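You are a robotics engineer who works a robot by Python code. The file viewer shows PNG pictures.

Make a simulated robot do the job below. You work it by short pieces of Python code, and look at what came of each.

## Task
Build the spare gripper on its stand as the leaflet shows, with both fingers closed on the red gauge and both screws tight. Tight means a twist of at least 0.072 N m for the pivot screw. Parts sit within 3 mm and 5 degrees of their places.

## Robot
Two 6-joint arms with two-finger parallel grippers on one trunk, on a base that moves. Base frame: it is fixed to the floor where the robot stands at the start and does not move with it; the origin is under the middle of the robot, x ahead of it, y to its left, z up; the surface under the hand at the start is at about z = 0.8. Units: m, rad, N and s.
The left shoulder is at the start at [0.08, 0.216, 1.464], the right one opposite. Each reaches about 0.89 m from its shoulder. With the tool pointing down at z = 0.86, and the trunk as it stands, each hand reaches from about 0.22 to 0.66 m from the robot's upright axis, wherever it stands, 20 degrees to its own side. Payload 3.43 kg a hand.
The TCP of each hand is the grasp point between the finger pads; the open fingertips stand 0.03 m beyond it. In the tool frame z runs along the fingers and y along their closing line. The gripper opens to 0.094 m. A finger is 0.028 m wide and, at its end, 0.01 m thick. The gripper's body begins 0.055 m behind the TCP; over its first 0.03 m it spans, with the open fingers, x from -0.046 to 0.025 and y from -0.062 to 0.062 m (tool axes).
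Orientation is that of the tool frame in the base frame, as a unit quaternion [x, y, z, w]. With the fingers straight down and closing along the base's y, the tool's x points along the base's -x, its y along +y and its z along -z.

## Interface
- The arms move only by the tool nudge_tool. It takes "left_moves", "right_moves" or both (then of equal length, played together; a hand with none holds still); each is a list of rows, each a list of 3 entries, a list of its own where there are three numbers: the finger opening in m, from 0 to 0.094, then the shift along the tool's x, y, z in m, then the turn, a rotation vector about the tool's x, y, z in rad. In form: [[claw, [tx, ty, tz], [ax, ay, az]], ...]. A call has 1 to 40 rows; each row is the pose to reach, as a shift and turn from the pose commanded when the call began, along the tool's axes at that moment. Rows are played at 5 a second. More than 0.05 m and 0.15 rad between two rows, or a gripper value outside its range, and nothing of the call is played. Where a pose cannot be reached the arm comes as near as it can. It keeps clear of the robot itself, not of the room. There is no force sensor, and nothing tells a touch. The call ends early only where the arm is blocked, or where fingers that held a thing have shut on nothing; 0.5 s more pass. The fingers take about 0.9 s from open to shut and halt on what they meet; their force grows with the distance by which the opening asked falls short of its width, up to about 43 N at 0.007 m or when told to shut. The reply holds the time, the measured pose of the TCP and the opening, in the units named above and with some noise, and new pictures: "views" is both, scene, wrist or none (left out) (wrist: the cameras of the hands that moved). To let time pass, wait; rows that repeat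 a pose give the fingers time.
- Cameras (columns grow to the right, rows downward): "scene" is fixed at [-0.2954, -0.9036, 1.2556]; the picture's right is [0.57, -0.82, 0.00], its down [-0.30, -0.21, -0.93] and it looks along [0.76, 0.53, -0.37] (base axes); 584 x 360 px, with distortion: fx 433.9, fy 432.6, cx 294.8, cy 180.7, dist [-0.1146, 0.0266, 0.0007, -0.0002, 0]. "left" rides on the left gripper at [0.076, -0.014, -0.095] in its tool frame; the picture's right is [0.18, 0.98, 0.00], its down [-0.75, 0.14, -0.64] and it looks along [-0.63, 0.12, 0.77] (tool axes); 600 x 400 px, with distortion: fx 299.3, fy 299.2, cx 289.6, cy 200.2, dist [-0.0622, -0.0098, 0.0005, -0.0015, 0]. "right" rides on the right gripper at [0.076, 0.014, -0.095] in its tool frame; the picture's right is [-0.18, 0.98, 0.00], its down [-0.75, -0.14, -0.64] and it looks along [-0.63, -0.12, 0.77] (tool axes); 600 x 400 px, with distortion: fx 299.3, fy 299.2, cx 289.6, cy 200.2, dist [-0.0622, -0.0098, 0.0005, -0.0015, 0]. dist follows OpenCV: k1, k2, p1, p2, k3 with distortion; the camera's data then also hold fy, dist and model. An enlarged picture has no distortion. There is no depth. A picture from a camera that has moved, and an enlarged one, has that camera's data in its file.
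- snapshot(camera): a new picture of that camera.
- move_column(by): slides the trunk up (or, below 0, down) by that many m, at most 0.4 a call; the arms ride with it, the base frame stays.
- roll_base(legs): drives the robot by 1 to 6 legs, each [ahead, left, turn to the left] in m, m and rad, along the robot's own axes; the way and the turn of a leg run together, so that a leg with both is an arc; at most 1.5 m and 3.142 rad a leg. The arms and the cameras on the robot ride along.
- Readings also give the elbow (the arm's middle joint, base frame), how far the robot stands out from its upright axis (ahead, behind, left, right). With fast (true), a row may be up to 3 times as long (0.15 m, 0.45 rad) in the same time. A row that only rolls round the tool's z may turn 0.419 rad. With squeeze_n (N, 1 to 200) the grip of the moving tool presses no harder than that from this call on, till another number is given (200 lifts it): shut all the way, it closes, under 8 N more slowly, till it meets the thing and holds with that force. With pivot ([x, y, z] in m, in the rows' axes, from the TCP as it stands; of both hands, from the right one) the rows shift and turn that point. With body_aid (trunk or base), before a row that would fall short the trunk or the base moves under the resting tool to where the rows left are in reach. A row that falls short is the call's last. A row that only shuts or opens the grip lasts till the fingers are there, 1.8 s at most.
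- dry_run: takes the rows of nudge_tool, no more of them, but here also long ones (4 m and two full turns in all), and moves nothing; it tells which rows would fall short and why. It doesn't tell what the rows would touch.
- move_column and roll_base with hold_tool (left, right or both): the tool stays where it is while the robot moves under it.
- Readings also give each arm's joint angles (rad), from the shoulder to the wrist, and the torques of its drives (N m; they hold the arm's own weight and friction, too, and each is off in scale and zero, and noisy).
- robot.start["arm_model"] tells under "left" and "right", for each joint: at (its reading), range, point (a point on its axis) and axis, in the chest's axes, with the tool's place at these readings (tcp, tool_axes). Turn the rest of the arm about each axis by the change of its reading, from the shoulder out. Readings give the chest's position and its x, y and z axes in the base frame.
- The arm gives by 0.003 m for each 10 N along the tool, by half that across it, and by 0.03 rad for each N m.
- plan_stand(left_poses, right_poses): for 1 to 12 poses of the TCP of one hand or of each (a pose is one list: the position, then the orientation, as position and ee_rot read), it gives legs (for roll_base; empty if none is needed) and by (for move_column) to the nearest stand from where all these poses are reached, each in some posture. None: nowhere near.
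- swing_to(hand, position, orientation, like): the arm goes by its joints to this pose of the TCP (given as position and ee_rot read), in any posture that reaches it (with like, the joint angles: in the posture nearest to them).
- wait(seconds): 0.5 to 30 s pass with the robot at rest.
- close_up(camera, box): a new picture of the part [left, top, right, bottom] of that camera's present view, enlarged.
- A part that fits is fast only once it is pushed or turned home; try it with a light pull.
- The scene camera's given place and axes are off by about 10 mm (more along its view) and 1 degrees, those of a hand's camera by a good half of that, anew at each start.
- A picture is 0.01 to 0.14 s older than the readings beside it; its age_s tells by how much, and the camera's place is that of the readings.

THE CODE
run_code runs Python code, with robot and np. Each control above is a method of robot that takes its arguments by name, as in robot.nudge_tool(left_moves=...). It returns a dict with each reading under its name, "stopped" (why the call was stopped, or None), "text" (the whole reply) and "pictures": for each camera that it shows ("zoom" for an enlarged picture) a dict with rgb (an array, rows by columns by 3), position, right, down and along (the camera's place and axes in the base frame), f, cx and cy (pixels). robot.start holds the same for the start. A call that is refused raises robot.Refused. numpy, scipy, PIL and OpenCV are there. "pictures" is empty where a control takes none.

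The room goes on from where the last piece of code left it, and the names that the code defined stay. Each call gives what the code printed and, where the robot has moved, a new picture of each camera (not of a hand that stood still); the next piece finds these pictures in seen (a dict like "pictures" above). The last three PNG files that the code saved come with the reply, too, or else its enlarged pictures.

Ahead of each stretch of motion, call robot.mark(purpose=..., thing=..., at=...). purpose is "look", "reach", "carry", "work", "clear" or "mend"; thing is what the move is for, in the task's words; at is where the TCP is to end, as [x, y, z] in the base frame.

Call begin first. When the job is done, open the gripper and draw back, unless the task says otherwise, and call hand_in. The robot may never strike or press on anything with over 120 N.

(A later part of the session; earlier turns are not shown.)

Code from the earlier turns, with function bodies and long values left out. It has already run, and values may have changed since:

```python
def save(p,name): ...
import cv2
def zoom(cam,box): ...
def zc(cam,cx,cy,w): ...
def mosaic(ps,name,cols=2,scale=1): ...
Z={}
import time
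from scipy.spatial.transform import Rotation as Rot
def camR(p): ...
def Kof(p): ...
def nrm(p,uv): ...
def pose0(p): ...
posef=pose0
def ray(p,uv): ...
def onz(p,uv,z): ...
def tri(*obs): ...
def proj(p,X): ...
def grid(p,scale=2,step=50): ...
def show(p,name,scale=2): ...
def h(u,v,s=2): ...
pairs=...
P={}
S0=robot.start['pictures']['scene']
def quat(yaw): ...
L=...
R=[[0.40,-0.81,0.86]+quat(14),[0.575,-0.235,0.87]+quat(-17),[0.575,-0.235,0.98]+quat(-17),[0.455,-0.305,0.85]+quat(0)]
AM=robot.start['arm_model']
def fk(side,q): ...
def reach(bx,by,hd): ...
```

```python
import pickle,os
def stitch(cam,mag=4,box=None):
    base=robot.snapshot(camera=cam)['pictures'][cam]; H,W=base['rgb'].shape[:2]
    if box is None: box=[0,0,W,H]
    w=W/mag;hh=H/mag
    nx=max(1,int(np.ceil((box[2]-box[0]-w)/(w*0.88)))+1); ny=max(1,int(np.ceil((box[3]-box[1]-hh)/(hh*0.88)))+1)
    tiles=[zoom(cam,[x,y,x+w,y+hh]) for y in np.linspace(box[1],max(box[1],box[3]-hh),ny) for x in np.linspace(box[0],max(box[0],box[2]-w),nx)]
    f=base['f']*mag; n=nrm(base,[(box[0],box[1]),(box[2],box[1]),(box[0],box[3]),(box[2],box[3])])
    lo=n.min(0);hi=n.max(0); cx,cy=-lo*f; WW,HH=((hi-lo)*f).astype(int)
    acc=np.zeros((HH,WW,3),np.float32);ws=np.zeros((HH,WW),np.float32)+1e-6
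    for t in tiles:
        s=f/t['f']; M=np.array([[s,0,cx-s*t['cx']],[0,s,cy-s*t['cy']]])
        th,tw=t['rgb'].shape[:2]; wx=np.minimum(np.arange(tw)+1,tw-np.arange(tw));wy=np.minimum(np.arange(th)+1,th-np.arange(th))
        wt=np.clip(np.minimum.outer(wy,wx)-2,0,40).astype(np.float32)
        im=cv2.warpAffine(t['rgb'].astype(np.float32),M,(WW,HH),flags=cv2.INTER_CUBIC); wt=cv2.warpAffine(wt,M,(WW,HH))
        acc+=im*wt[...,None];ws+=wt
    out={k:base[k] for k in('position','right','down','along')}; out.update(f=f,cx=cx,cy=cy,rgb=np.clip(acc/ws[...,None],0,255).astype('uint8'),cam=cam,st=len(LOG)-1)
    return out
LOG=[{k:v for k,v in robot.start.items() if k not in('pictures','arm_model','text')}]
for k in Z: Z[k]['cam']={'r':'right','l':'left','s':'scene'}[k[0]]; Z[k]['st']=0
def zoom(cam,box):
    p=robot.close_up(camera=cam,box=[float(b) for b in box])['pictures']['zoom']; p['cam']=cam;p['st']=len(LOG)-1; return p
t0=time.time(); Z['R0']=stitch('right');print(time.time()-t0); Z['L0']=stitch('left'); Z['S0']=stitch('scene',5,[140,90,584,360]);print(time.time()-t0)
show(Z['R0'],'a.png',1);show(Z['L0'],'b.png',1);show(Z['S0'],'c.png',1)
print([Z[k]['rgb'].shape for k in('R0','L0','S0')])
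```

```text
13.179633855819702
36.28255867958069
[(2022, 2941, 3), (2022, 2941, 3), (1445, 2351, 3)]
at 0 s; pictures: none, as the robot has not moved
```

View /workdir/runs/start0/c.png

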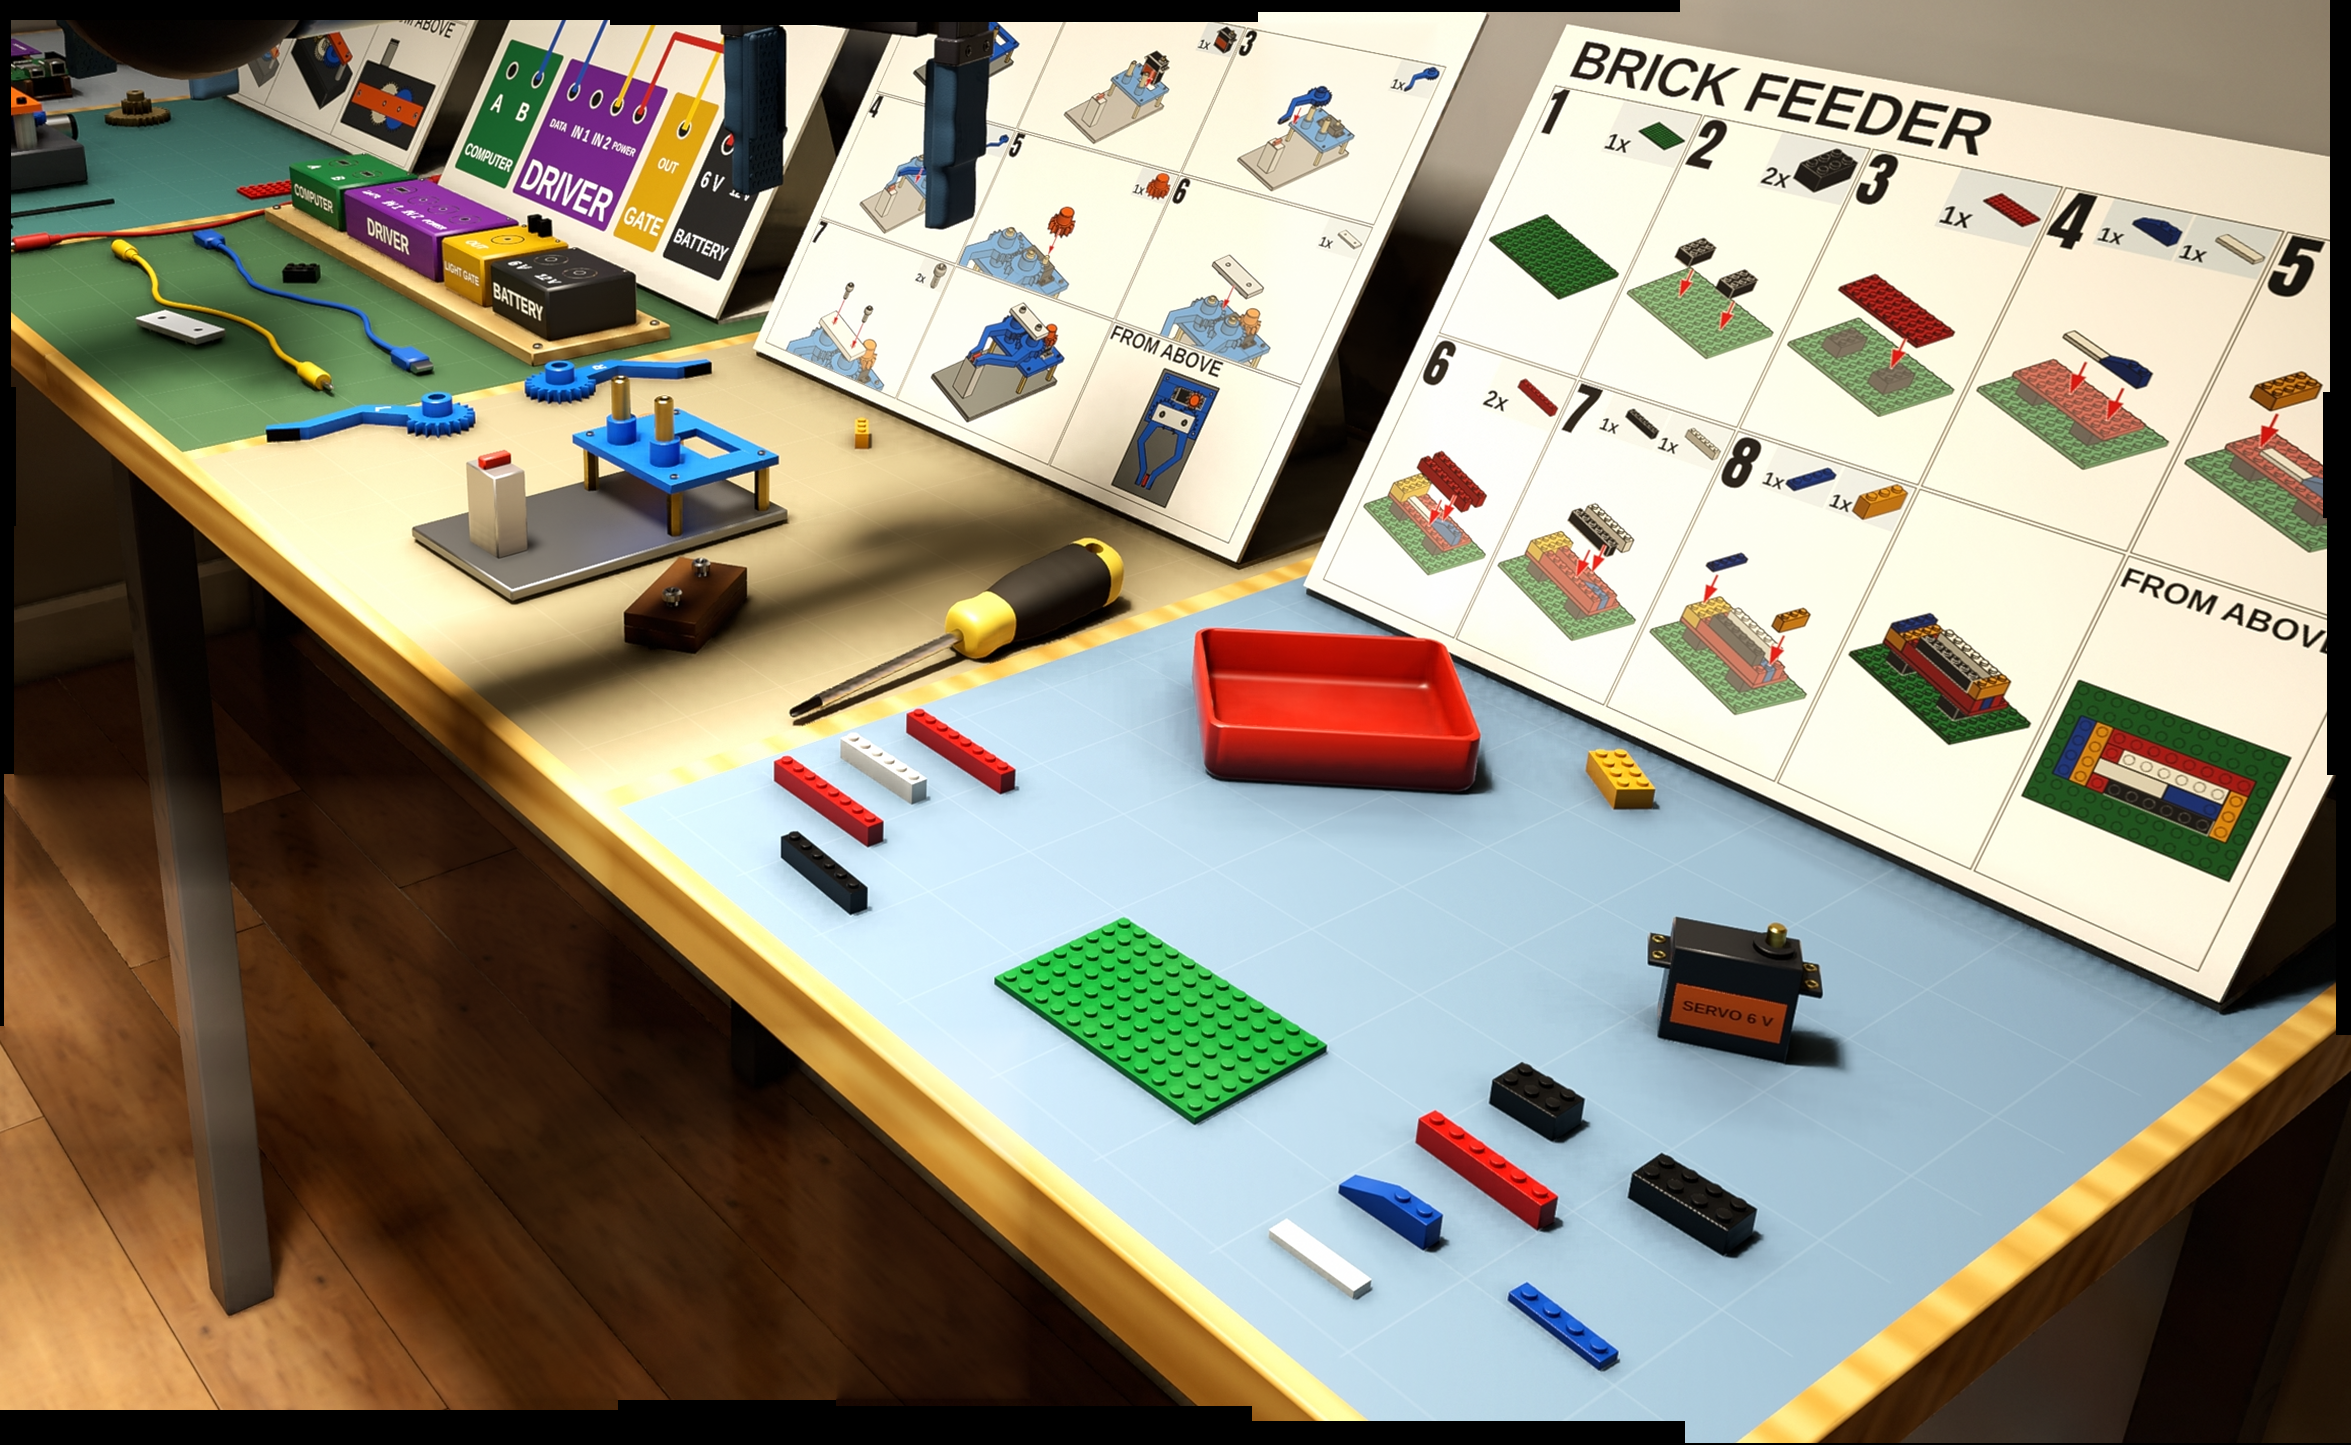

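View /workdir/runs/start0/a.png

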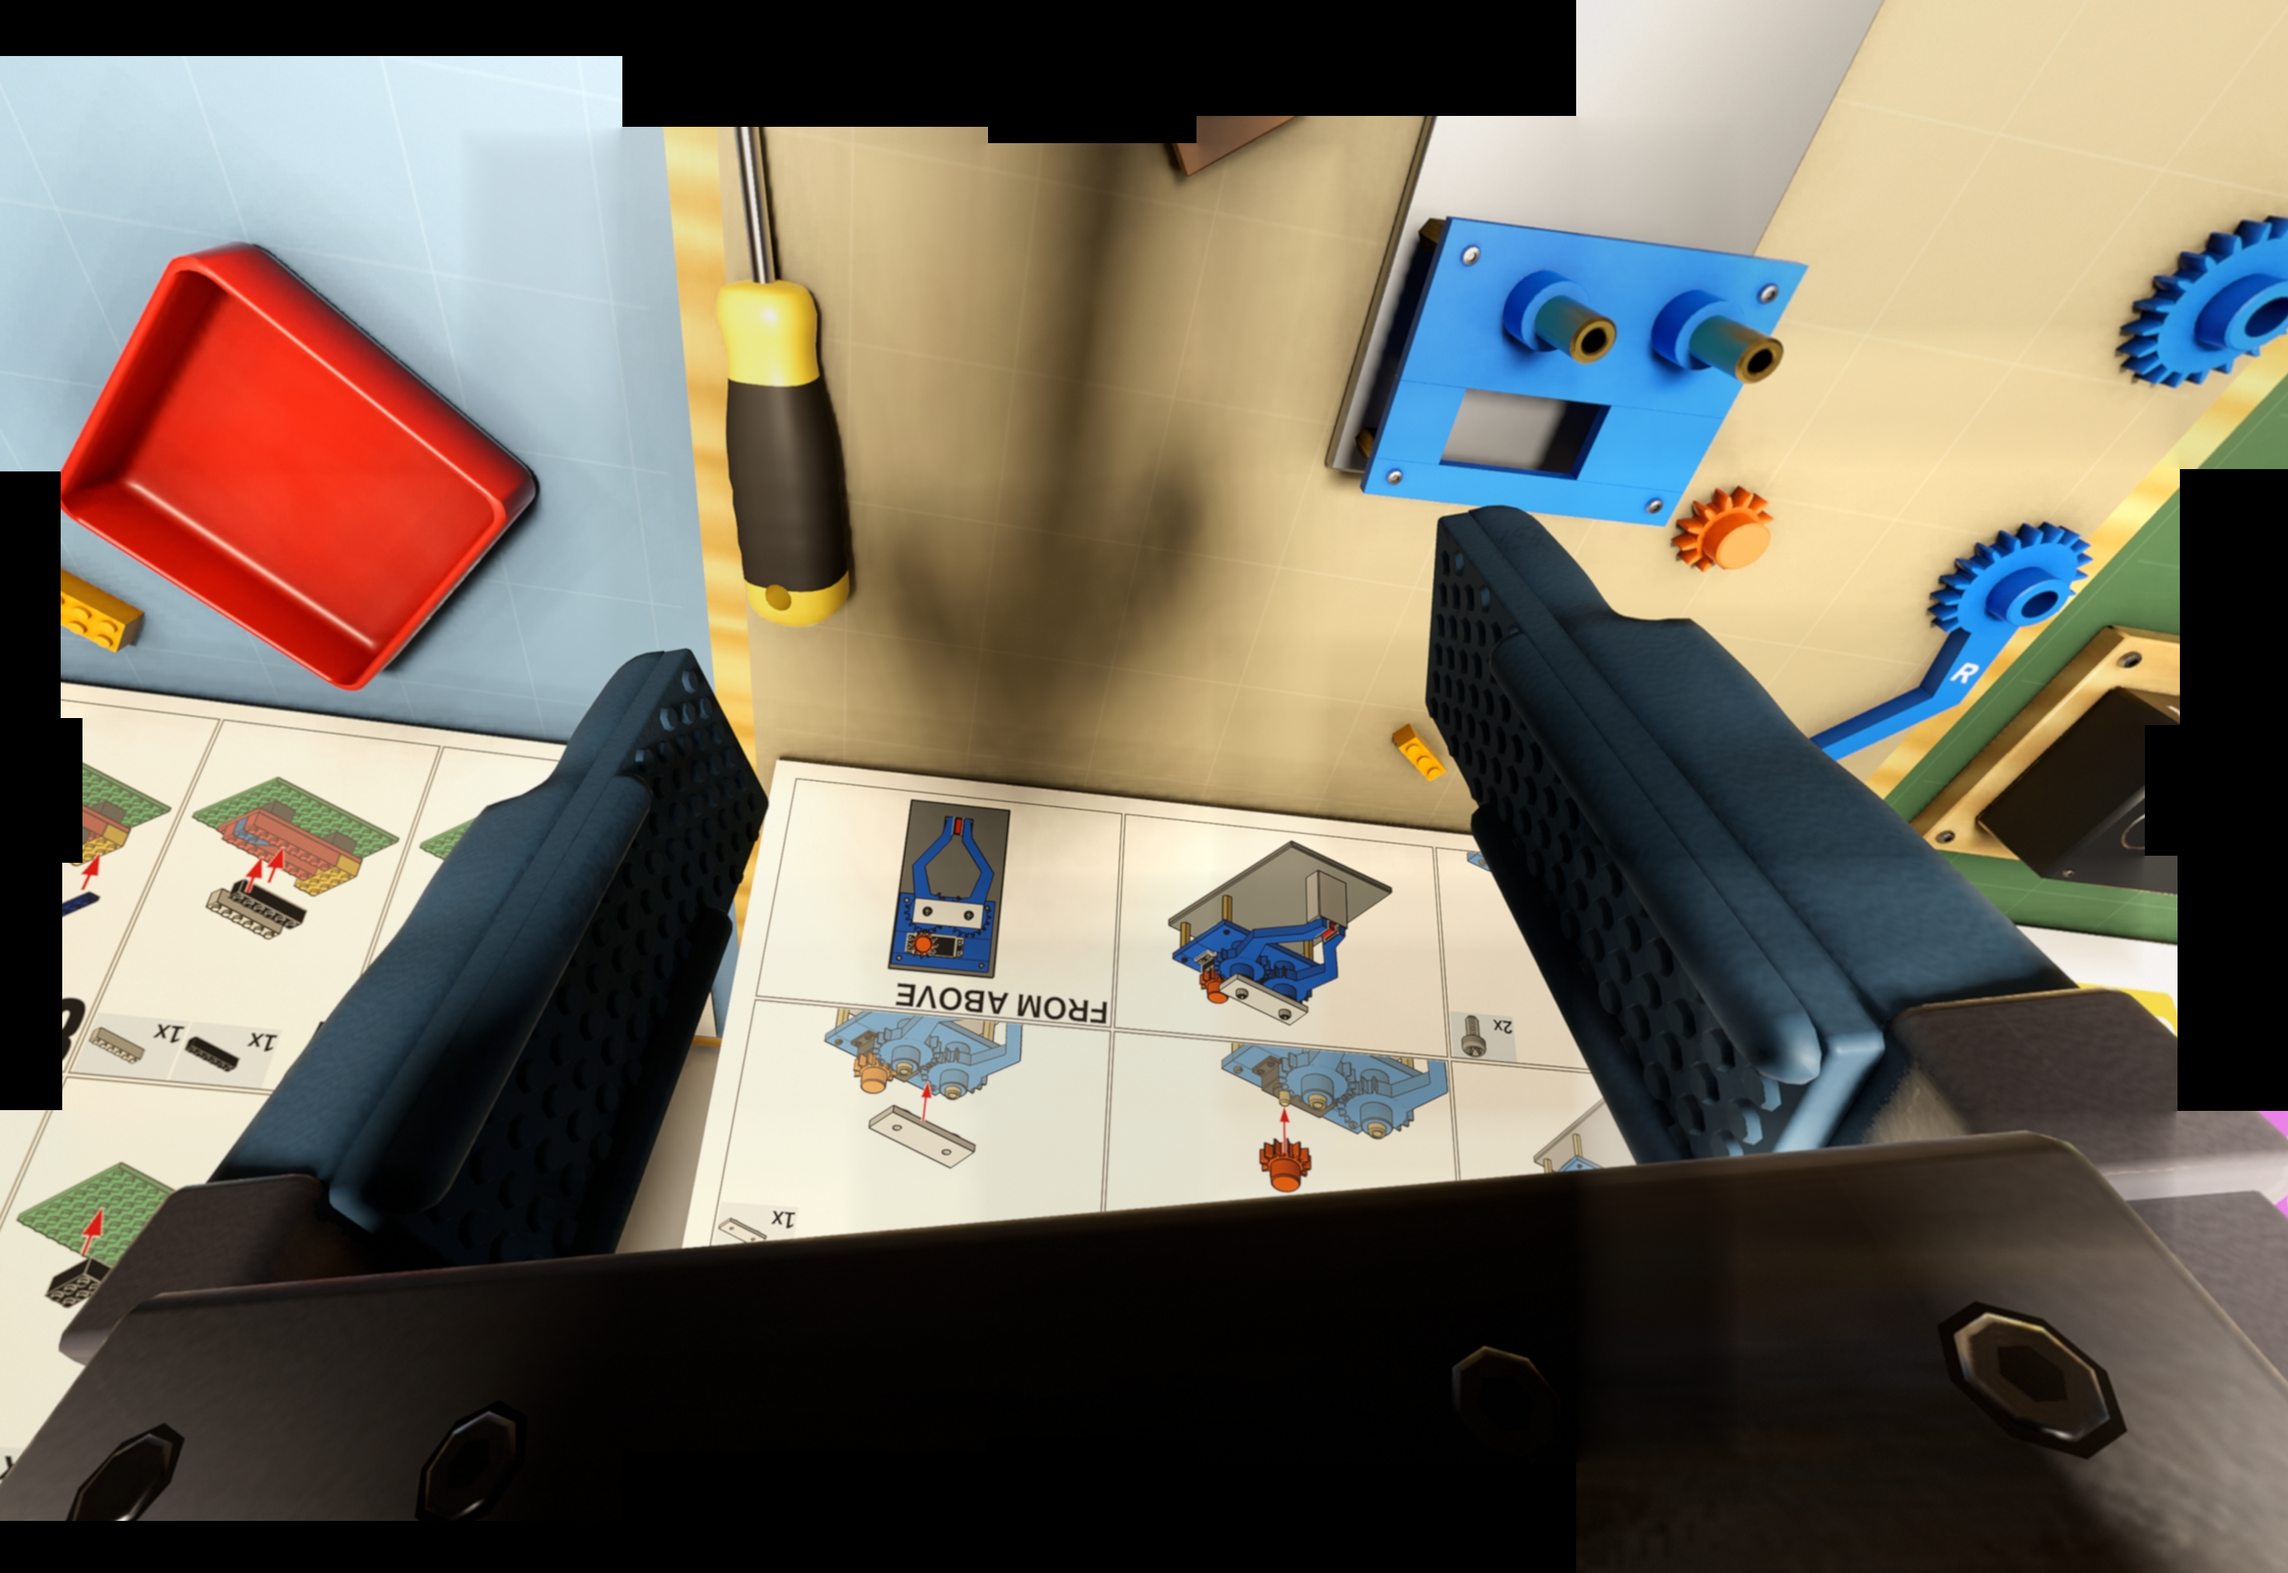

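View /workdir/runs/start0/b.png

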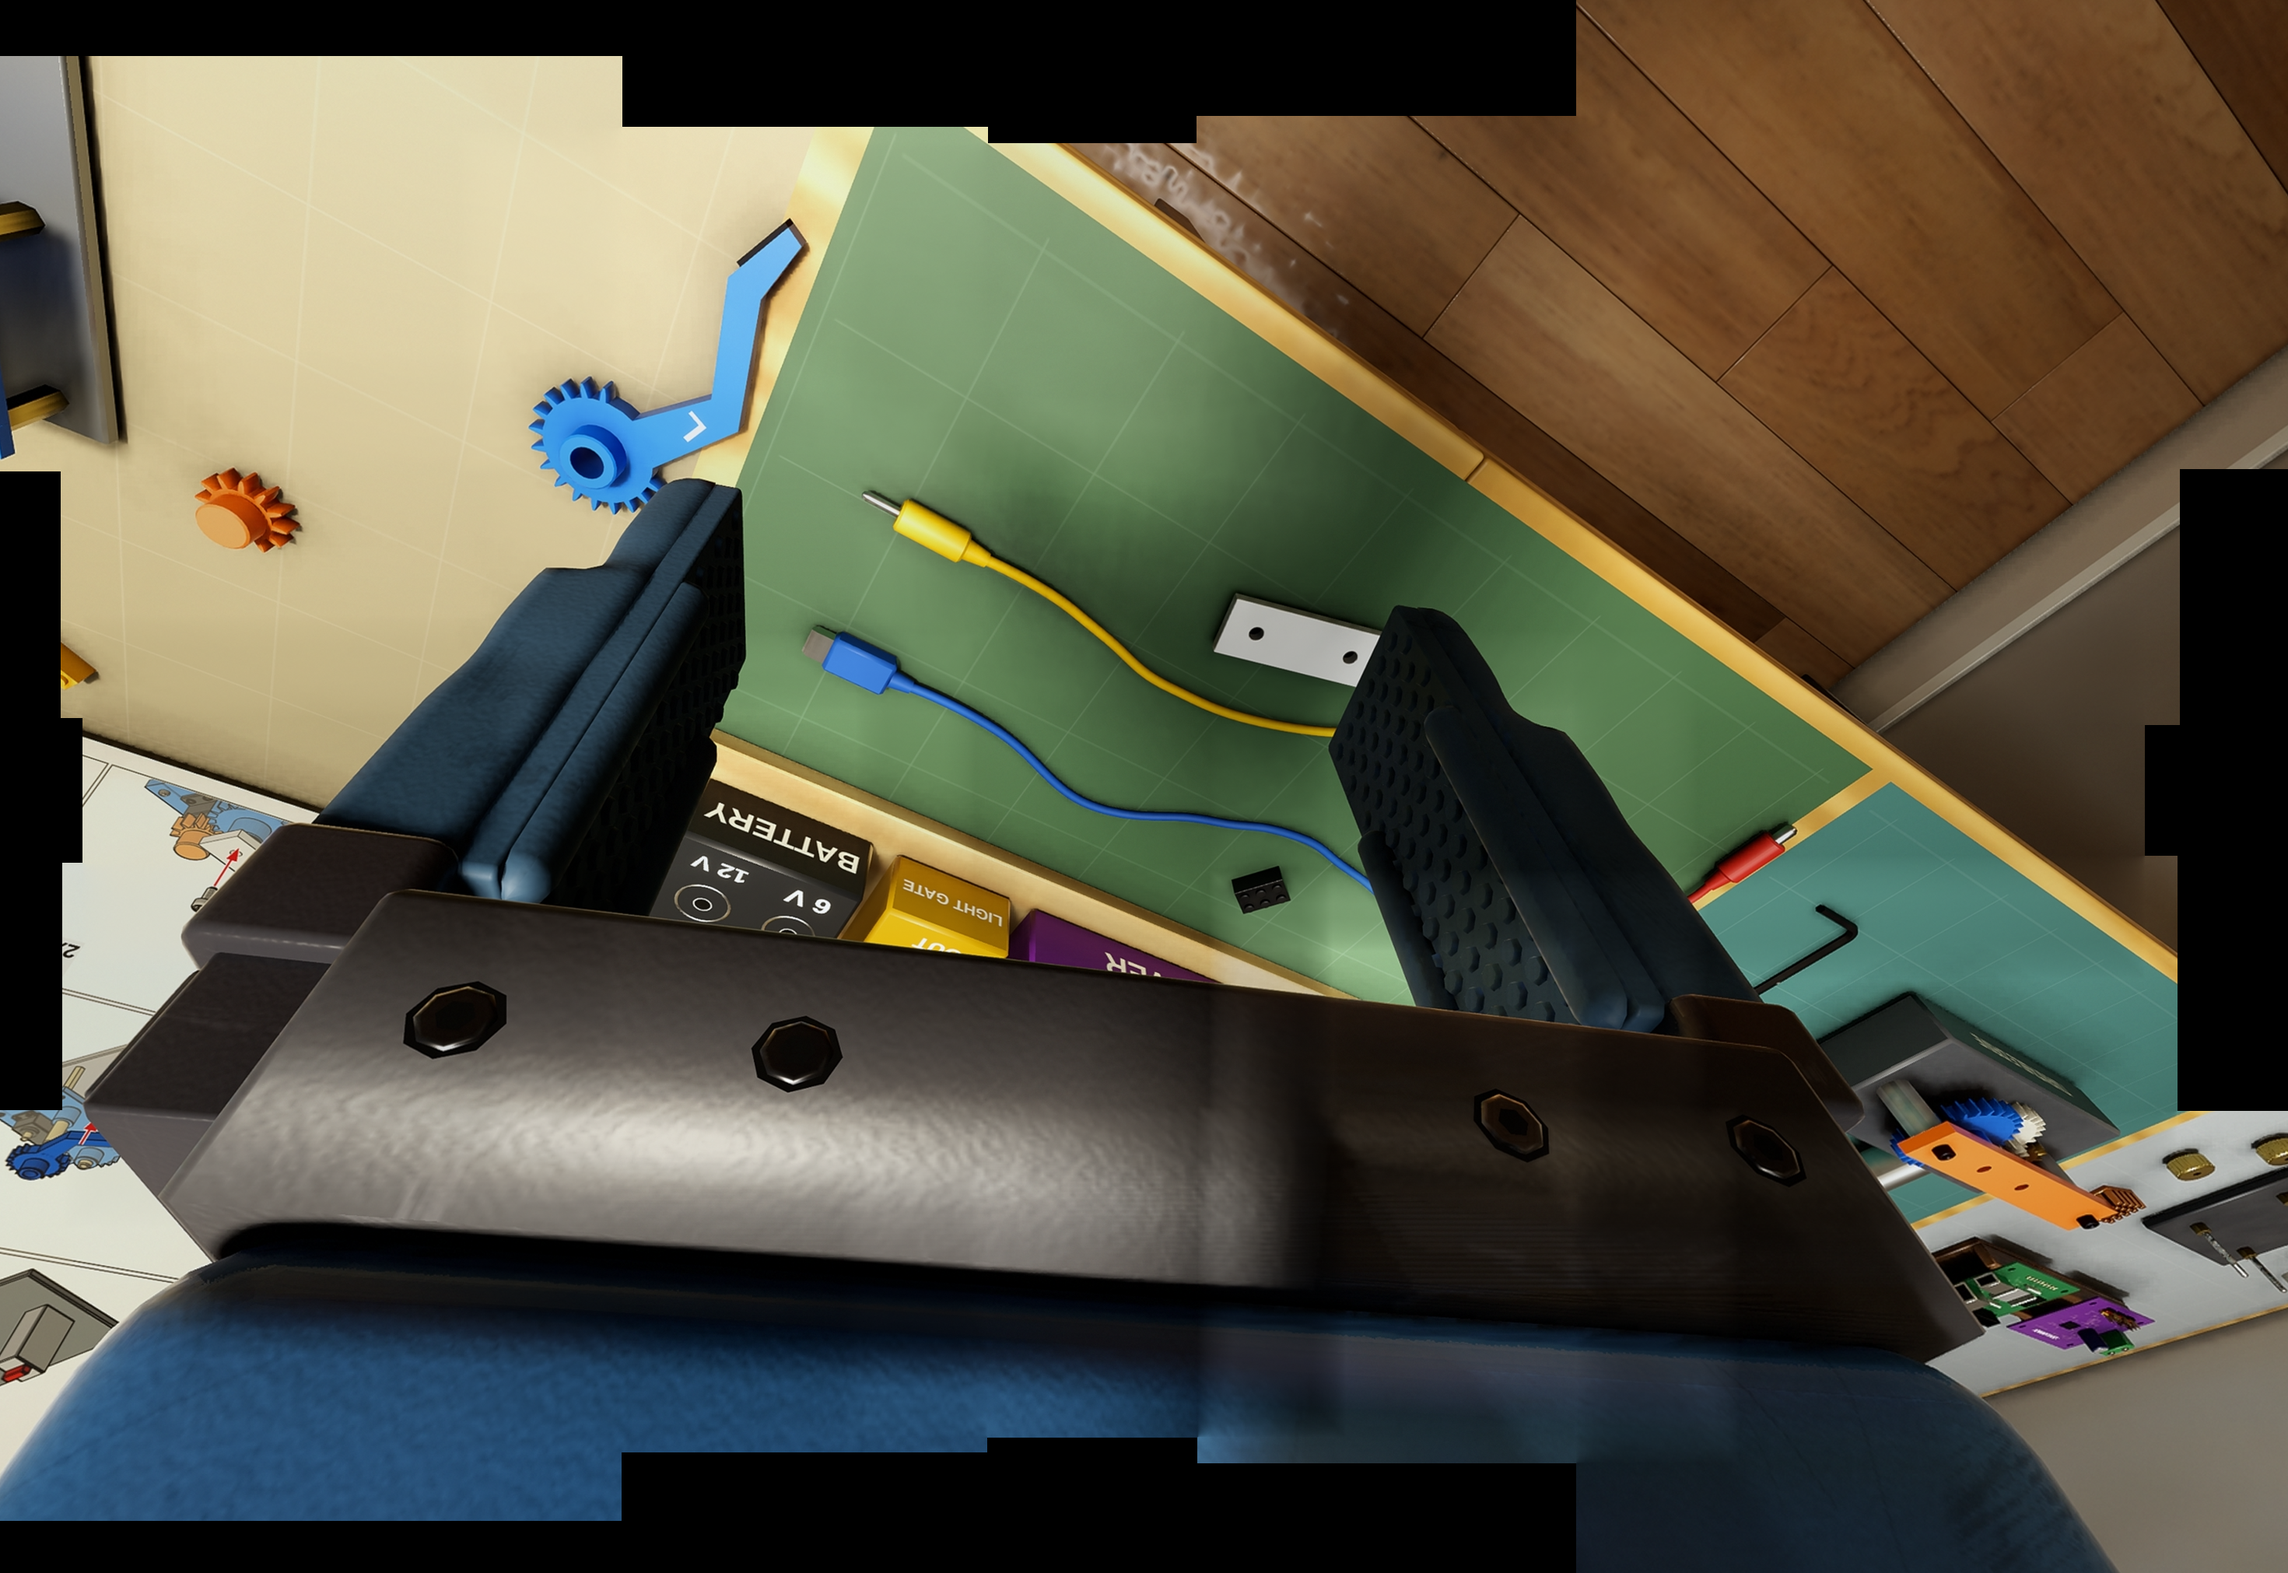

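```python
def log(r):
    d={k:v for k,v in r.items() if k not in('pictures','text')}; LOG.append(d); return d
robot.mark(purpose='reach',thing='servo',at=[0.40,-0.805,0.86])
r=robot.roll_base(legs=[[0.090,-0.168,-0.1745]]); log(r); print(r['text'])
for c in('left','right'):
    p=robot.snapshot(camera=c)['pictures'][c]; Rt=Rot.from_quat(r[c+'_ee_rot']).as_matrix(); print(c,Rt.T@(p['position']-r[c+'_position']),(Rt.T@camR(p)).ravel())
    p=robot.start['pictures'][c]; Rt=Rot.from_quat(LOG[0][c+'_ee_rot']).as_matrix(); print(c,Rt.T@(p['position']-LOG[0][c+'_position']),(Rt.T@camR(p)).ravel())
```

```text
time: 2.1
left_position: [0.6077, -0.1598, 1.0252]
left_ee_rot: [0.086, 0.996, 0.001, -0.001]
left_opening: 0.094
left_joint angles: [-0.241, 0.323, 0.0, 1.681, 0.0, -2.004, 0.241]
left_joint torques: [-0.6, 12.54, 0.62, 4.48, -0.08, -0.04, -0.04]
left_elbow: [0.3296, -0.033, 1.1307]
right_position: [0.5363, -0.6236, 1.0245]
right_ee_rot: [0.086, 0.996, 0.001, -0.001]
right_opening: 0.0939
right_joint angles: [0.318, 0.374, 0.0, 1.602, 0.0, -1.977, -0.318]
right_joint torques: [-0.61, 20.55, 0.11, 8.03, 0.16, -0.17, -0.02]
right_elbow: [0.2627, -0.4775, 1.1412]
trunk travel left (down, up): [-0.795, 0.045]
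robot x, y, heading: [0.0781, -0.1729, -0.167]
stands out: [0.58, 0.401, 0.348, 0.427]
chest position: [0.0771, -0.1764, 1.4626]
chest axes: [[0.9854, -0.1702, -0.0012], [0.1702, 0.9854, 0.0022], [0.0008, -0.0024, 1.0]]
left [ 0.076  -0.0121 -0.0943] [ 0.1859 -0.752  -0.6324  0.9826  0.1423  0.1196  0.     -0.6437  0.7653]
left [ 0.076  -0.0124 -0.0928] [ 0.188  -0.7523 -0.6314  0.9822  0.1431  0.1219 -0.0013 -0.6431  0.7658]
right [ 0.0765  0.0144 -0.095 ] [-0.1846 -0.7525 -0.6322  0.9828 -0.1424 -0.1174 -0.0017 -0.643   0.7659]
right [ 0.0754  0.0153 -0.0947] [-0.1842 -0.7526 -0.6322  0.9829 -0.1412 -0.1183 -0.0002 -0.6431  0.7658]
at 2 s; pictures: scene, right, left
```

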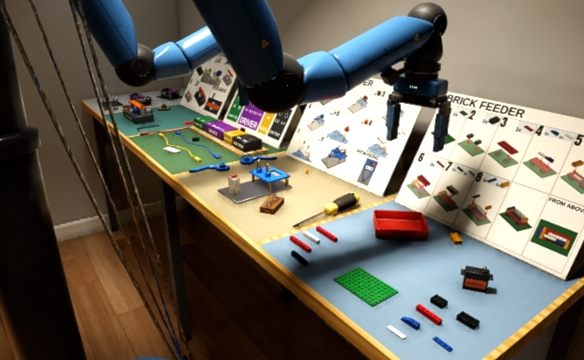

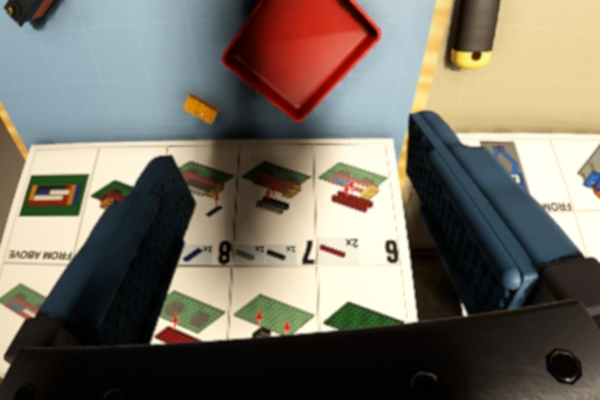

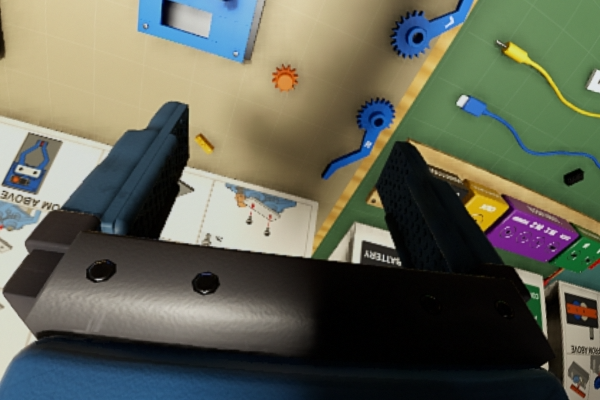

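```python
Z['R1']=stitch('right',4,[0,0,600,300]); Z['L1']=stitch('left',4,[0,0,600,280]); Z['S1']=stitch('scene',5,[140,90,584,360])
MNT={}
for c,sg in(('left',-1),('right',1)):
    M=np.array([[-sg*0.1855,-0.7524,-0.6321],[0.9826,-sg*0.1421,-sg*0.1193],[0,-0.6432,0.7657]]);U,_,Vt=np.linalg.svd(M); MNT[c]=(np.array([0.076,sg*0.014,-0.0947]),U@Vt)
k=2941/2322
PADS={'right':[(697,658),(779,815),(1461,525),(1448,712)],'left':[(751,497),(757,667),(1419,615),(1349,759)]}
def crop(p,uv,r=25,s=6,gain=1):
    M=np.array([[s,0,r*s-s*uv[0]],[0,s,r*s-s*uv[1]]],float); im=cv2.warpAffine(p['rgb'],M,(2*r*s,2*r*s),flags=cv2.INTER_CUBIC)
    if gain!=1: im=(255*(im/255.)**(1/gain)).astype('uint8')
    c=r*s
    for a,b in(((c-12,c),(c-4,c)),((c+4,c),(c+12,c)),((c,c-12),(c,c-4)),((c,c+4),(c,c+12))): cv2.line(im,a,b,(255,0,255),1)
    im[0]=255;im[:,0]=255
    return im
mosaic([crop(Z[n],np.array(uv)*k,25,4,1.8) for c,n in(('right','R0'),('left','L0')) for uv in PADS[c]],'a.png',4)
def rect(p,c,z,half,res,yaw=0):
    # top view: picture up = +u (heading yaw), picture left = +v
    if np.isscalar(half): half=(half,half)
    nu,nv=int(round(2*half[0]/res)),int(round(2*half[1]/res)); a=np.radians(yaw);u=np.array([np.cos(a),np.sin(a),0]);v=np.array([-np.sin(a),np.cos(a),0])
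    O=np.array([c[0],c[1],z])+u*nu/2*res+v*nv/2*res
    C,R=posef(p); Hm=Kof(p)@R.T@np.stack([-v*res,-u*res,O-C],1)
    return cv2.warpPerspective(p['rgb'],Hm,(nv,nu),flags=cv2.INTER_CUBIC|cv2.WARP_INVERSE_MAP)
def ridge(im,g=25):
    a=im.astype(np.float32).mean(2); return np.dstack([np.clip(100+g*(cv2.GaussianBlur(a,(0,0),0.8)-cv2.GaussianBlur(a,(0,0),3)),0,255)]*3)
mosaic([ridge(rect(Z[n],(0.6,-0.25),0.8,(0.2,0.32),0.001,-20)) for n in('S1','R0','L0','L1')],'b.png')
```

```text
at 2 s; pictures: a.png, b.png
```

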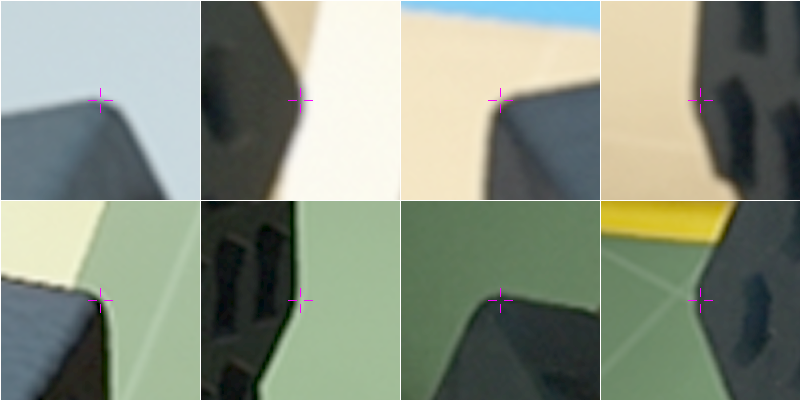

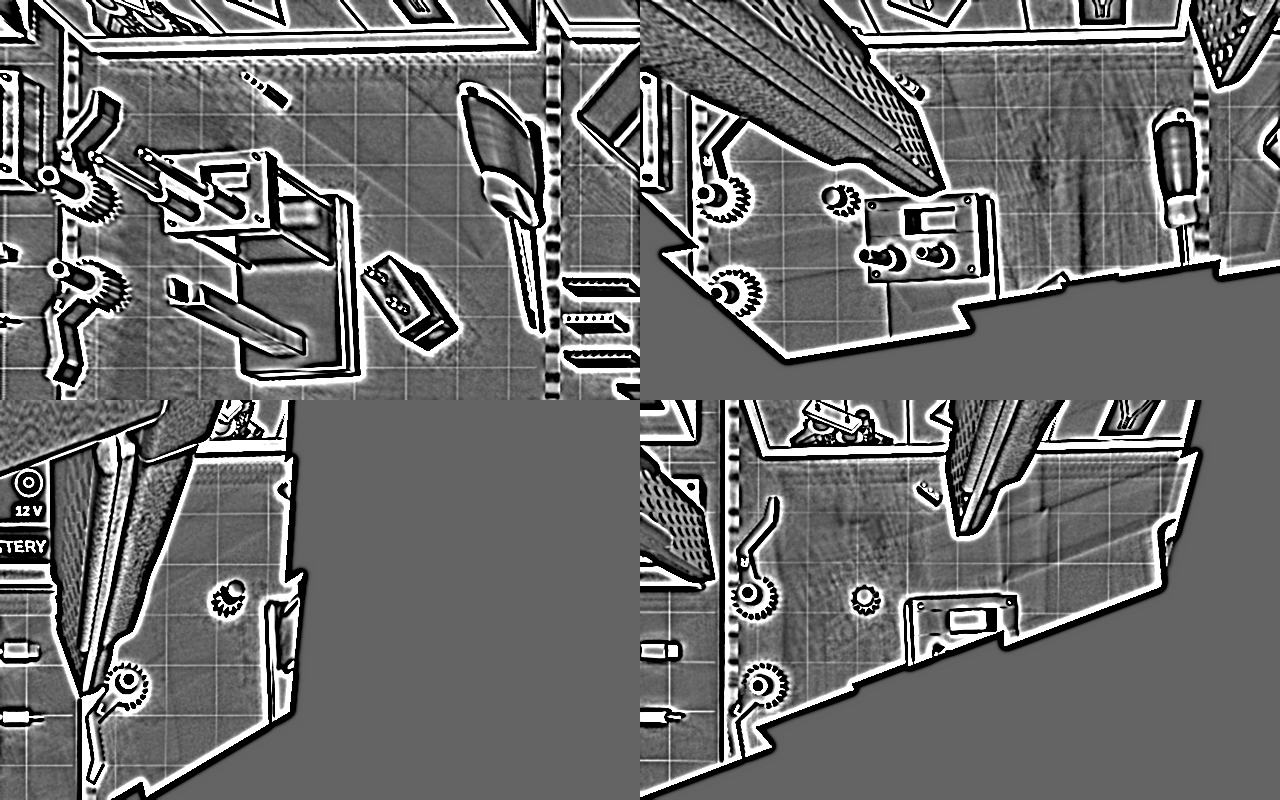

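```python
import warnings; warnings.filterwarnings('ignore')
from scipy.sparse import lil_matrix
def rv(v): return Rot.from_rotvec(v).as_matrix()
def uvax(yaw): a=np.radians(yaw); return np.array([np.cos(a),np.sin(a),0]),np.array([-np.sin(a),np.cos(a),0])
u_,v_=uvax(-20); O_=np.array([0.6,-0.25,0])-0.017*u_+0.011*v_
X={'he_left':np.zeros(6),'he_right':np.zeros(6),'scene':np.zeros(6),'tab':np.array([0.8,np.radians(-20)]),'pad':np.array([0.012,0.047,0.03]),
   'g_tan':np.array([O_[0],O_[1],0.0508,0.0508])}
PRI={}   # (side,st)->(pos,R) measured TCP pose
def prior(p):
    key=(p['cam'],p['st'])
    if key not in PRI:
        c=p['cam'];d=LOG[p['st']];R1=Rot.from_quat(d[c+'_ee_rot']);R2=Rot.from_matrix(camR(p)@MNT[c][1].T)
        Rm=Rot.concatenate([R1,R2]).mean().as_matrix(); p2=p['position']-R2.as_matrix()@MNT[c][0]
        PRI[key]=((np.array(d[c+'_position'])+p2)/2,Rm)
    return PRI[key]
def tcp_pose(c,st,X_=None):
    X_=X_ or X; t,R=PRI[(c,st)]; d=X_.get(('T',c,st),np.zeros(6)); return t+d[:3],rv(d[3:])@R
def cam_in_tool(c,X_=None):
    X_=X_ or X; he=X_['he_'+c]; return MNT[c][0]+he[:3],rv(he[3:])@MNT[c][1]
SC0=(np.array(S0['position']),camR(S0))
def posef(p,X_=None):
    X_=X_ or X; c=p.get('cam','scene')
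    if c=='scene': return SC0[0]+X_['scene'][:3],rv(X_['scene'][3:])@SC0[1]
    prior(p);t,R=tcp_pose(c,p['st'],X_);tc,Rc=cam_in_tool(c,X_); return t+R@tc,R@Rc
def gridpts(m,ij,X_=None):
    X_=X_ or X; g=X_['g_'+m];u,v=uvax(np.degrees(X_['tab'][1]));ij=np.asarray(ij,float).reshape(-1,2)
    return np.array([g[0],g[1],X_['tab'][0]])+ij[:,:1]*g[2]*u+ij[:,1:]*g[3]*v
def cross_at(p,P,srch=0.010,half=0.02):
    res=0.0005;yaw=np.degrees(X['tab'][1]);C,R=posef(p)
    if (P-C)@R[:,2]<0.05: return None
    q=proj(p,P)[0];H,W=p['rgb'].shape[:2]
    if not(0<q[0]<W and 0<q[1]<H): return None
    im=rect(p,P,P[2],half,res,yaw).astype(np.float32);a=im.mean(2)
    r=cv2.GaussianBlur(a,(0,0),1.0)-cv2.GaussianBlur(a,(0,0),4)
    bad=cv2.dilate(((r<-3.5)|(a<25)).astype('uint8'),np.ones((13,13),'uint8'))>0
    r[bad]=0; n=r.shape[0];s=int(srch/res);off=[]
    for ax in(1,0):
        pr=np.percentile(r,35,axis=ax)*0.5+np.median(r,axis=ax)*0.5;w=pr[n//2-s:n//2+s+1];i=int(np.argmax(w))
        if i in(0,len(w)-1) or w[i]<0.55: return None
        j=n//2-s+i; oth=np.r_[pr[:max(j-4,0)],pr[j+5:]]
        if oth.max()>0.6*w[i]: return None
        off.append(i-s+0.5*(w[i-1]-w[i+1])/(w[i-1]-2*w[i]+w[i+1]))
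    u,v=uvax(yaw);return P-u*off[0]*res-v*off[1]*res
for name,n,js in(('blue','S1',range(-14,-5)),('green','L0',range(6,14))):
    out=[]
    for i in range(-3,3):
        for j in np.arange(js[0],js[-1],0.5):
            Q=cross_at(Z[n],gridpts('tan',(i,j))[0],0.014)
            if Q is not None: out.append((round((Q-O_)@u_*1000),round((Q-O_)@v_*1000)))
    print(name,out)
```

```text
blue [(-155, -578), (-99, -680), (-97, -425), (-99, -322), (-49, -680), (-48, -624), (-49, -569), (-49, -527), (-49, -476), (-49, -322), (2, -679), (2, -628), (2, -527), (2, -476), (2, -322), (52, -679), (52, -527), (52, -476), (102, -679), (103, -628), (103, -577), (103, -526), (103, -476)]
green [(-147, 332), (-147, 382), (-146, 628), (-47, 332), (-47, 381), (-47, 431), (3, 331), (3, 381), (3, 431), (3, 481), (3, 530), (3, 579)]
at 2 s; pictures: none, as the robot has not moved
```

```python
q=O_+0.002*u_-0.322*v_; X['g_blue']=np.array([q[0],q[1],0.0508,0.0508]); q=O_+0.003*u_+0.331*v_; X['g_green']=np.array([q[0],q[1],0.0508,0.0508])
GR={'tan':(range(-3,4),range(-4,5)),'blue':(range(-3,4),range(-8,2)),'green':(range(-3,2),range(-1,8))}
GOBS={};POBS={};TOBS={}
def detect(n,srch=0.008):
    p=Z[n];o={}
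    for m,(I,J) in GR.items():
        l=[]
        for i in I:
            for j in J:
                Q=cross_at(p,gridpts(m,(i,j))[0],srch)
                if Q is not None: l.append([i,j,*proj(p,Q)[0]])
        if l:o[m]=np.array(l)
    GOBS[n]=o; return {m:len(a) for m,a in o.items()}
def addp(n,name,uv,z=None,w=1):
    POBS.setdefault(n,{})[name]=(np.array(uv,float),w)
    if ('P',name) not in X: X[('P',name)]=onz(Z[n],uv,z if z else 0.83)
def Pt(name): return X[('P',name)].copy()
def pr_(p,cR,W):
    q=(W-cR[0])@cR[1]; return q[:,:2]/q[:,2:]*p['f']+[p['cx'],p['cy']]
def padpts(X_): w,o,z=X_['pad']; return np.array([[w,-o,z],[-w,-o,z],[w,o,z],[-w,o,z]])
def res_pic(n,X_):
    p=Z[n];cR=posef(p,X_);out=[];sg=p['f']*(0.00025 if p['cam']=='scene' else 0.0006)
    for m,a in GOBS.get(n,{}).items(): out.append(((pr_(p,cR,gridpts(m,a[:,:2],X_))-a[:,2:])/sg).ravel())
    o=POBS.get(n,{})
    if o: out.append(((pr_(p,cR,np.array([X_[('P',k)] for k in o]))-np.array([v[0] for v in o.values()]))/sg*np.array([v[1] for v in o.values()])[:,None]).ravel())
    for (c,idx,uv,w) in TOBS.get(n,[]):
        t,R=tcp_pose(c,p['st'],X_); out.append(((pr_(p,cR,t+padpts(X_)[idx]@R.T)-uv)/sg*w).ravel())
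    return np.concatenate(out) if out else np.zeros(0)
def res_pri(k,v):
    if k in('he_left','he_right'): return v/np.array([.006]*3+[.012]*3)
    if k=='scene': return v/np.array([.015]*3+[.02]*3)
    if k=='pad': return (v-[0.012,0.047,0.03])/[0.003,0.0004,0.0005]
    if k[0]=='T': return v/np.array([.0005]*3+[.001]*3)
    if isinstance(k,str) and k.startswith('g_'): return np.array([(v[2]-0.05)/0.002,(v[3]-0.05)/0.002])
    if k[0]=='P': return np.array([(v[2]-0.83)/0.5])
    return np.zeros(0)
def deps(n):
    p=Z[n];d=set(['scene'] if p['cam']=='scene' else ['he_'+p['cam'],('T',p['cam'],p['st'])])
    if GOBS.get(n): d|={'tab'}|{'g_'+m for m in GOBS[n]}
    d|={('P',k) for k in POBS.get(n,{})}
    for t in TOBS.get(n,[]): d|={'pad',('T',t[0],p['st'])}
    return d
COV={}
def BA(it=8,verbose=True):
    names=[n for n in Z if GOBS.get(n) or POBS.get(n) or TOBS.get(n)]
    for n in names:
        if Z[n]['cam']!='scene': prior(Z[n]); X.setdefault(('T',Z[n]['cam'],Z[n]['st']),np.zeros(6))
    ks=list(X);off={};N=0
    for k in ks: off[k]=N;N+=len(X[k])
    for _ in range(it):
        A=np.eye(N)*1e-3;b=np.zeros(N)
        for n in names:
            r0=res_pic(n,X);cols=[];J=[]
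            for k in deps(n):
                for i in range(len(X[k])):
                    X[k][i]+=1e-6;J.append((res_pic(n,X)-r0)/1e-6);X[k][i]-=1e-6;cols.append(off[k]+i)
            e=np.repeat(np.linalg.norm(r0.reshape(-1,2),axis=1),2); sc=max(2.5,1.5*np.median(e)); w=1/(1+(e/sc)**2) if _>2 else np.minimum(1,sc/e)
            J=np.array(J).T;A[np.ix_(cols,cols)]+=J.T@(J*w[:,None]);b[cols]-=J.T@(r0*w)
        for k in ks:
            r0=res_pri(k,X[k])
            if len(r0):
                J=np.array([(res_pri(k,X[k]+1e-6*e)-r0)/1e-6 for e in np.eye(len(X[k]))]).T;s=slice(off[k],off[k]+len(X[k]));A[s,s]+=J.T@J;b[s]-=J.T@r0
        d=np.linalg.solve(A,b)
        for k in ks: X[k]=X[k]+d[off[k]:off[k]+len(X[k])]
    sd=np.sqrt(np.diag(np.linalg.inv(A)))
    for k in ks: COV[k]=sd[off[k]:off[k]+len(X[k])]
    if verbose:
        print({n:(round(float(np.median(np.abs(res_pic(n,X)))),2),round(float(np.abs(res_pic(n,X)).max()),1)) for n in (names if verbose is True else verbose)})
def rep(*ks):
    for k in ks:
        kk=k if k in X else('P',k); print(k,(X[kk]*1000).round(1),'+-',(COV[kk]*1000).round(1))
for n in('S0','S1','R0','L0','R1','L1'): print(n,detect(n,0.012))
TOBS['R0']=[('right',[0,1,2,3],np.array(PADS['right'])*k+[[2,-1],[1,0],[-1,-1],[0,1]],0.3)]
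TOBS['L0']=[('left',[0,1,2,3],np.array(PADS['left'])*k+[[1,-2],[-1,1],[-3,-2],[-1,0]],0.3)]
for kk,(a,b) in pairs.items(): addp('r_stand',kk,a,P[kk][2],0.5);addp('s_stand',kk,h(*b))
addp('r_pin','pin',(315,231));addp('l_pin','pin',(247,233))
addp('r_R','Rhub',(454,162));addp('s_stand','Rhub',h(478,66));addp('l_L','Lhub',(216,315));addp('s_stand','Lhub',h(162,147))
BA()
for n in('S0','S1','R0','L0','R1','L1'): print(n,detect(n,0.004))
BA();rep(*X)
```

```text
S0 {'tan': 20, 'blue': 36}
S1 {'tan': 23, 'blue': 31}
R0 {'tan': 12, 'blue': 6}
L0 {'tan': 11, 'green': 14}
R1 {'tan': 1, 'blue': 14}
L1 {'tan': 14, 'green': 13}
{'r_stand': (0.27, 0.8), 'r_pin': (0.29, 0.5), 'r_R': (0.01, 0.0), 'l_L': (0.02, 0.0), 'l_pin': (0.3, 0.5), 's_stand': (0.13, 1.1), 'R0': (0.23, 98.8), 'L0': (0.16, 40.5), 'S0': (0.12, 52.2), 'R1': (0.18, 78.6), 'L1': (0.14, 32.5), 'S1': (0.1, 52.1)}
S0 {'tan': 20, 'blue': 34, 'green': 11}
S1 {'tan': 20, 'blue': 27, 'green': 12}
R0 {'tan': 13, 'blue': 5}
L0 {'tan': 12, 'green': 15}
R1 {'tan': 9, 'blue': 10}
L1 {'tan': 14, 'green': 13}
{'r_stand': (0.27, 0.8), 'r_pin': (0.18, 0.3), 'r_R': (0.04, 0.1), 'l_L': (0.02, 0.0), 'l_pin': (0.18, 0.3), 's_stand': (0.14, 1.0), 'R0': (0.17, 0.8), 'L0': (0.12, 0.6), 'S0': (0.08, 0.8), 'R1': (0.15, 0.7), 'L1': (0.12, 0.4), 'S1': (0.07, 0.7)}
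he_left [ -6.2  -1.9   1.2 -10.4   4.7  -5.9] +- [0.6 0.2 1.1 0.8 1.  1.2]
he_right [-9.8 -1.2 19.7  5.5  5.1  5.3] +- [0.6 0.2 1.  0.8 1.2 1.2]
scene [ 11.7   6.3 -10.1  -5.5  -3.5  -5.7] +- [1.2 1.2 1.1 0.2 0.3 1. ]
tab [ 796.9 -349.3] +- [1.2 1. ]
pad [13.5 47.3 29.8] +- [0.2 0.4 0.5]
g_tan [ 593.8 -241.5   50.1   50.2] +- [0.7 0.3 0.1 0.1]
g_blue [ 483.9 -542.9   50.2   50.2] +- [0.7 0.5 0.1 0.1]
g_green [710.5  78.8  50.1  50.2] +- [0.8 0.5 0.1 0.1]
('P', 'd_nr') [ 527.1 -261.3  836.7] +- [0.7 0.4 1.3]
('P', 'd_nl') [ 550.3 -186.4  836.6] +- [0.8 0.5 1.3]
('P', 'd_fl') [ 603.6 -203.5  837.1] +- [0.9 0.5 1.3]
('P', 'd_fr') [ 580.6 -278.   836.9] +- [0.8 0.4 1.3]
('P', 'pR') [ 541.4 -244.7  872. ] +- [0.7 0.4 1.3]
('P', 'pL') [ 553.1 -206.7  871.9] +- [0.7 0.5 1.3]
('P', 'c_nr') [ 517.6 -267.   835.8] +- [0.7 0.4 1.3]
('P', 'c_nl') [ 545.6 -178.3  835.6] +- [0.7 0.5 1.3]
('P', 'c_fr') [ 584.7 -286.   835.6] +- [0.8 0.5 1.3]
('P', 'pin') [ 635.5 -159.3  814.2] +- [0.7 0.3 1.2]
('P', 'Rhub') [675.9 -56.5 815.1] +- [1.  0.8 1.4]
('P', 'Lhub') [589.8 -35.4 815. ] +- [0.7 0.4 1.3]
('T', 'right', 0) [ 0.1 -0.8 -0.4  0.5 -0.3 -0.7] +- [0.3 0.3 0.3 0.8 0.9 0.7]
('T', 'left', 0) [ 0.4 -0.5  0.5  0.  -0.5 -0.2] +- [0.4 0.4 0.3 0.7 0.9 0.7]
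('T', 'right', 1) [-0.2 -0.   0.  -0.8  0.5  0.9] +- [0.4 0.4 0.3 0.8 0.9 0.7]
('T', 'left', 1) [-0.3  1.2 -0.1  0.3  0.6  0.3] +- [0.3 0.3 0.3 0.7 0.8 0.7]
at 2 s; pictures: none, as the robot has not moved
```

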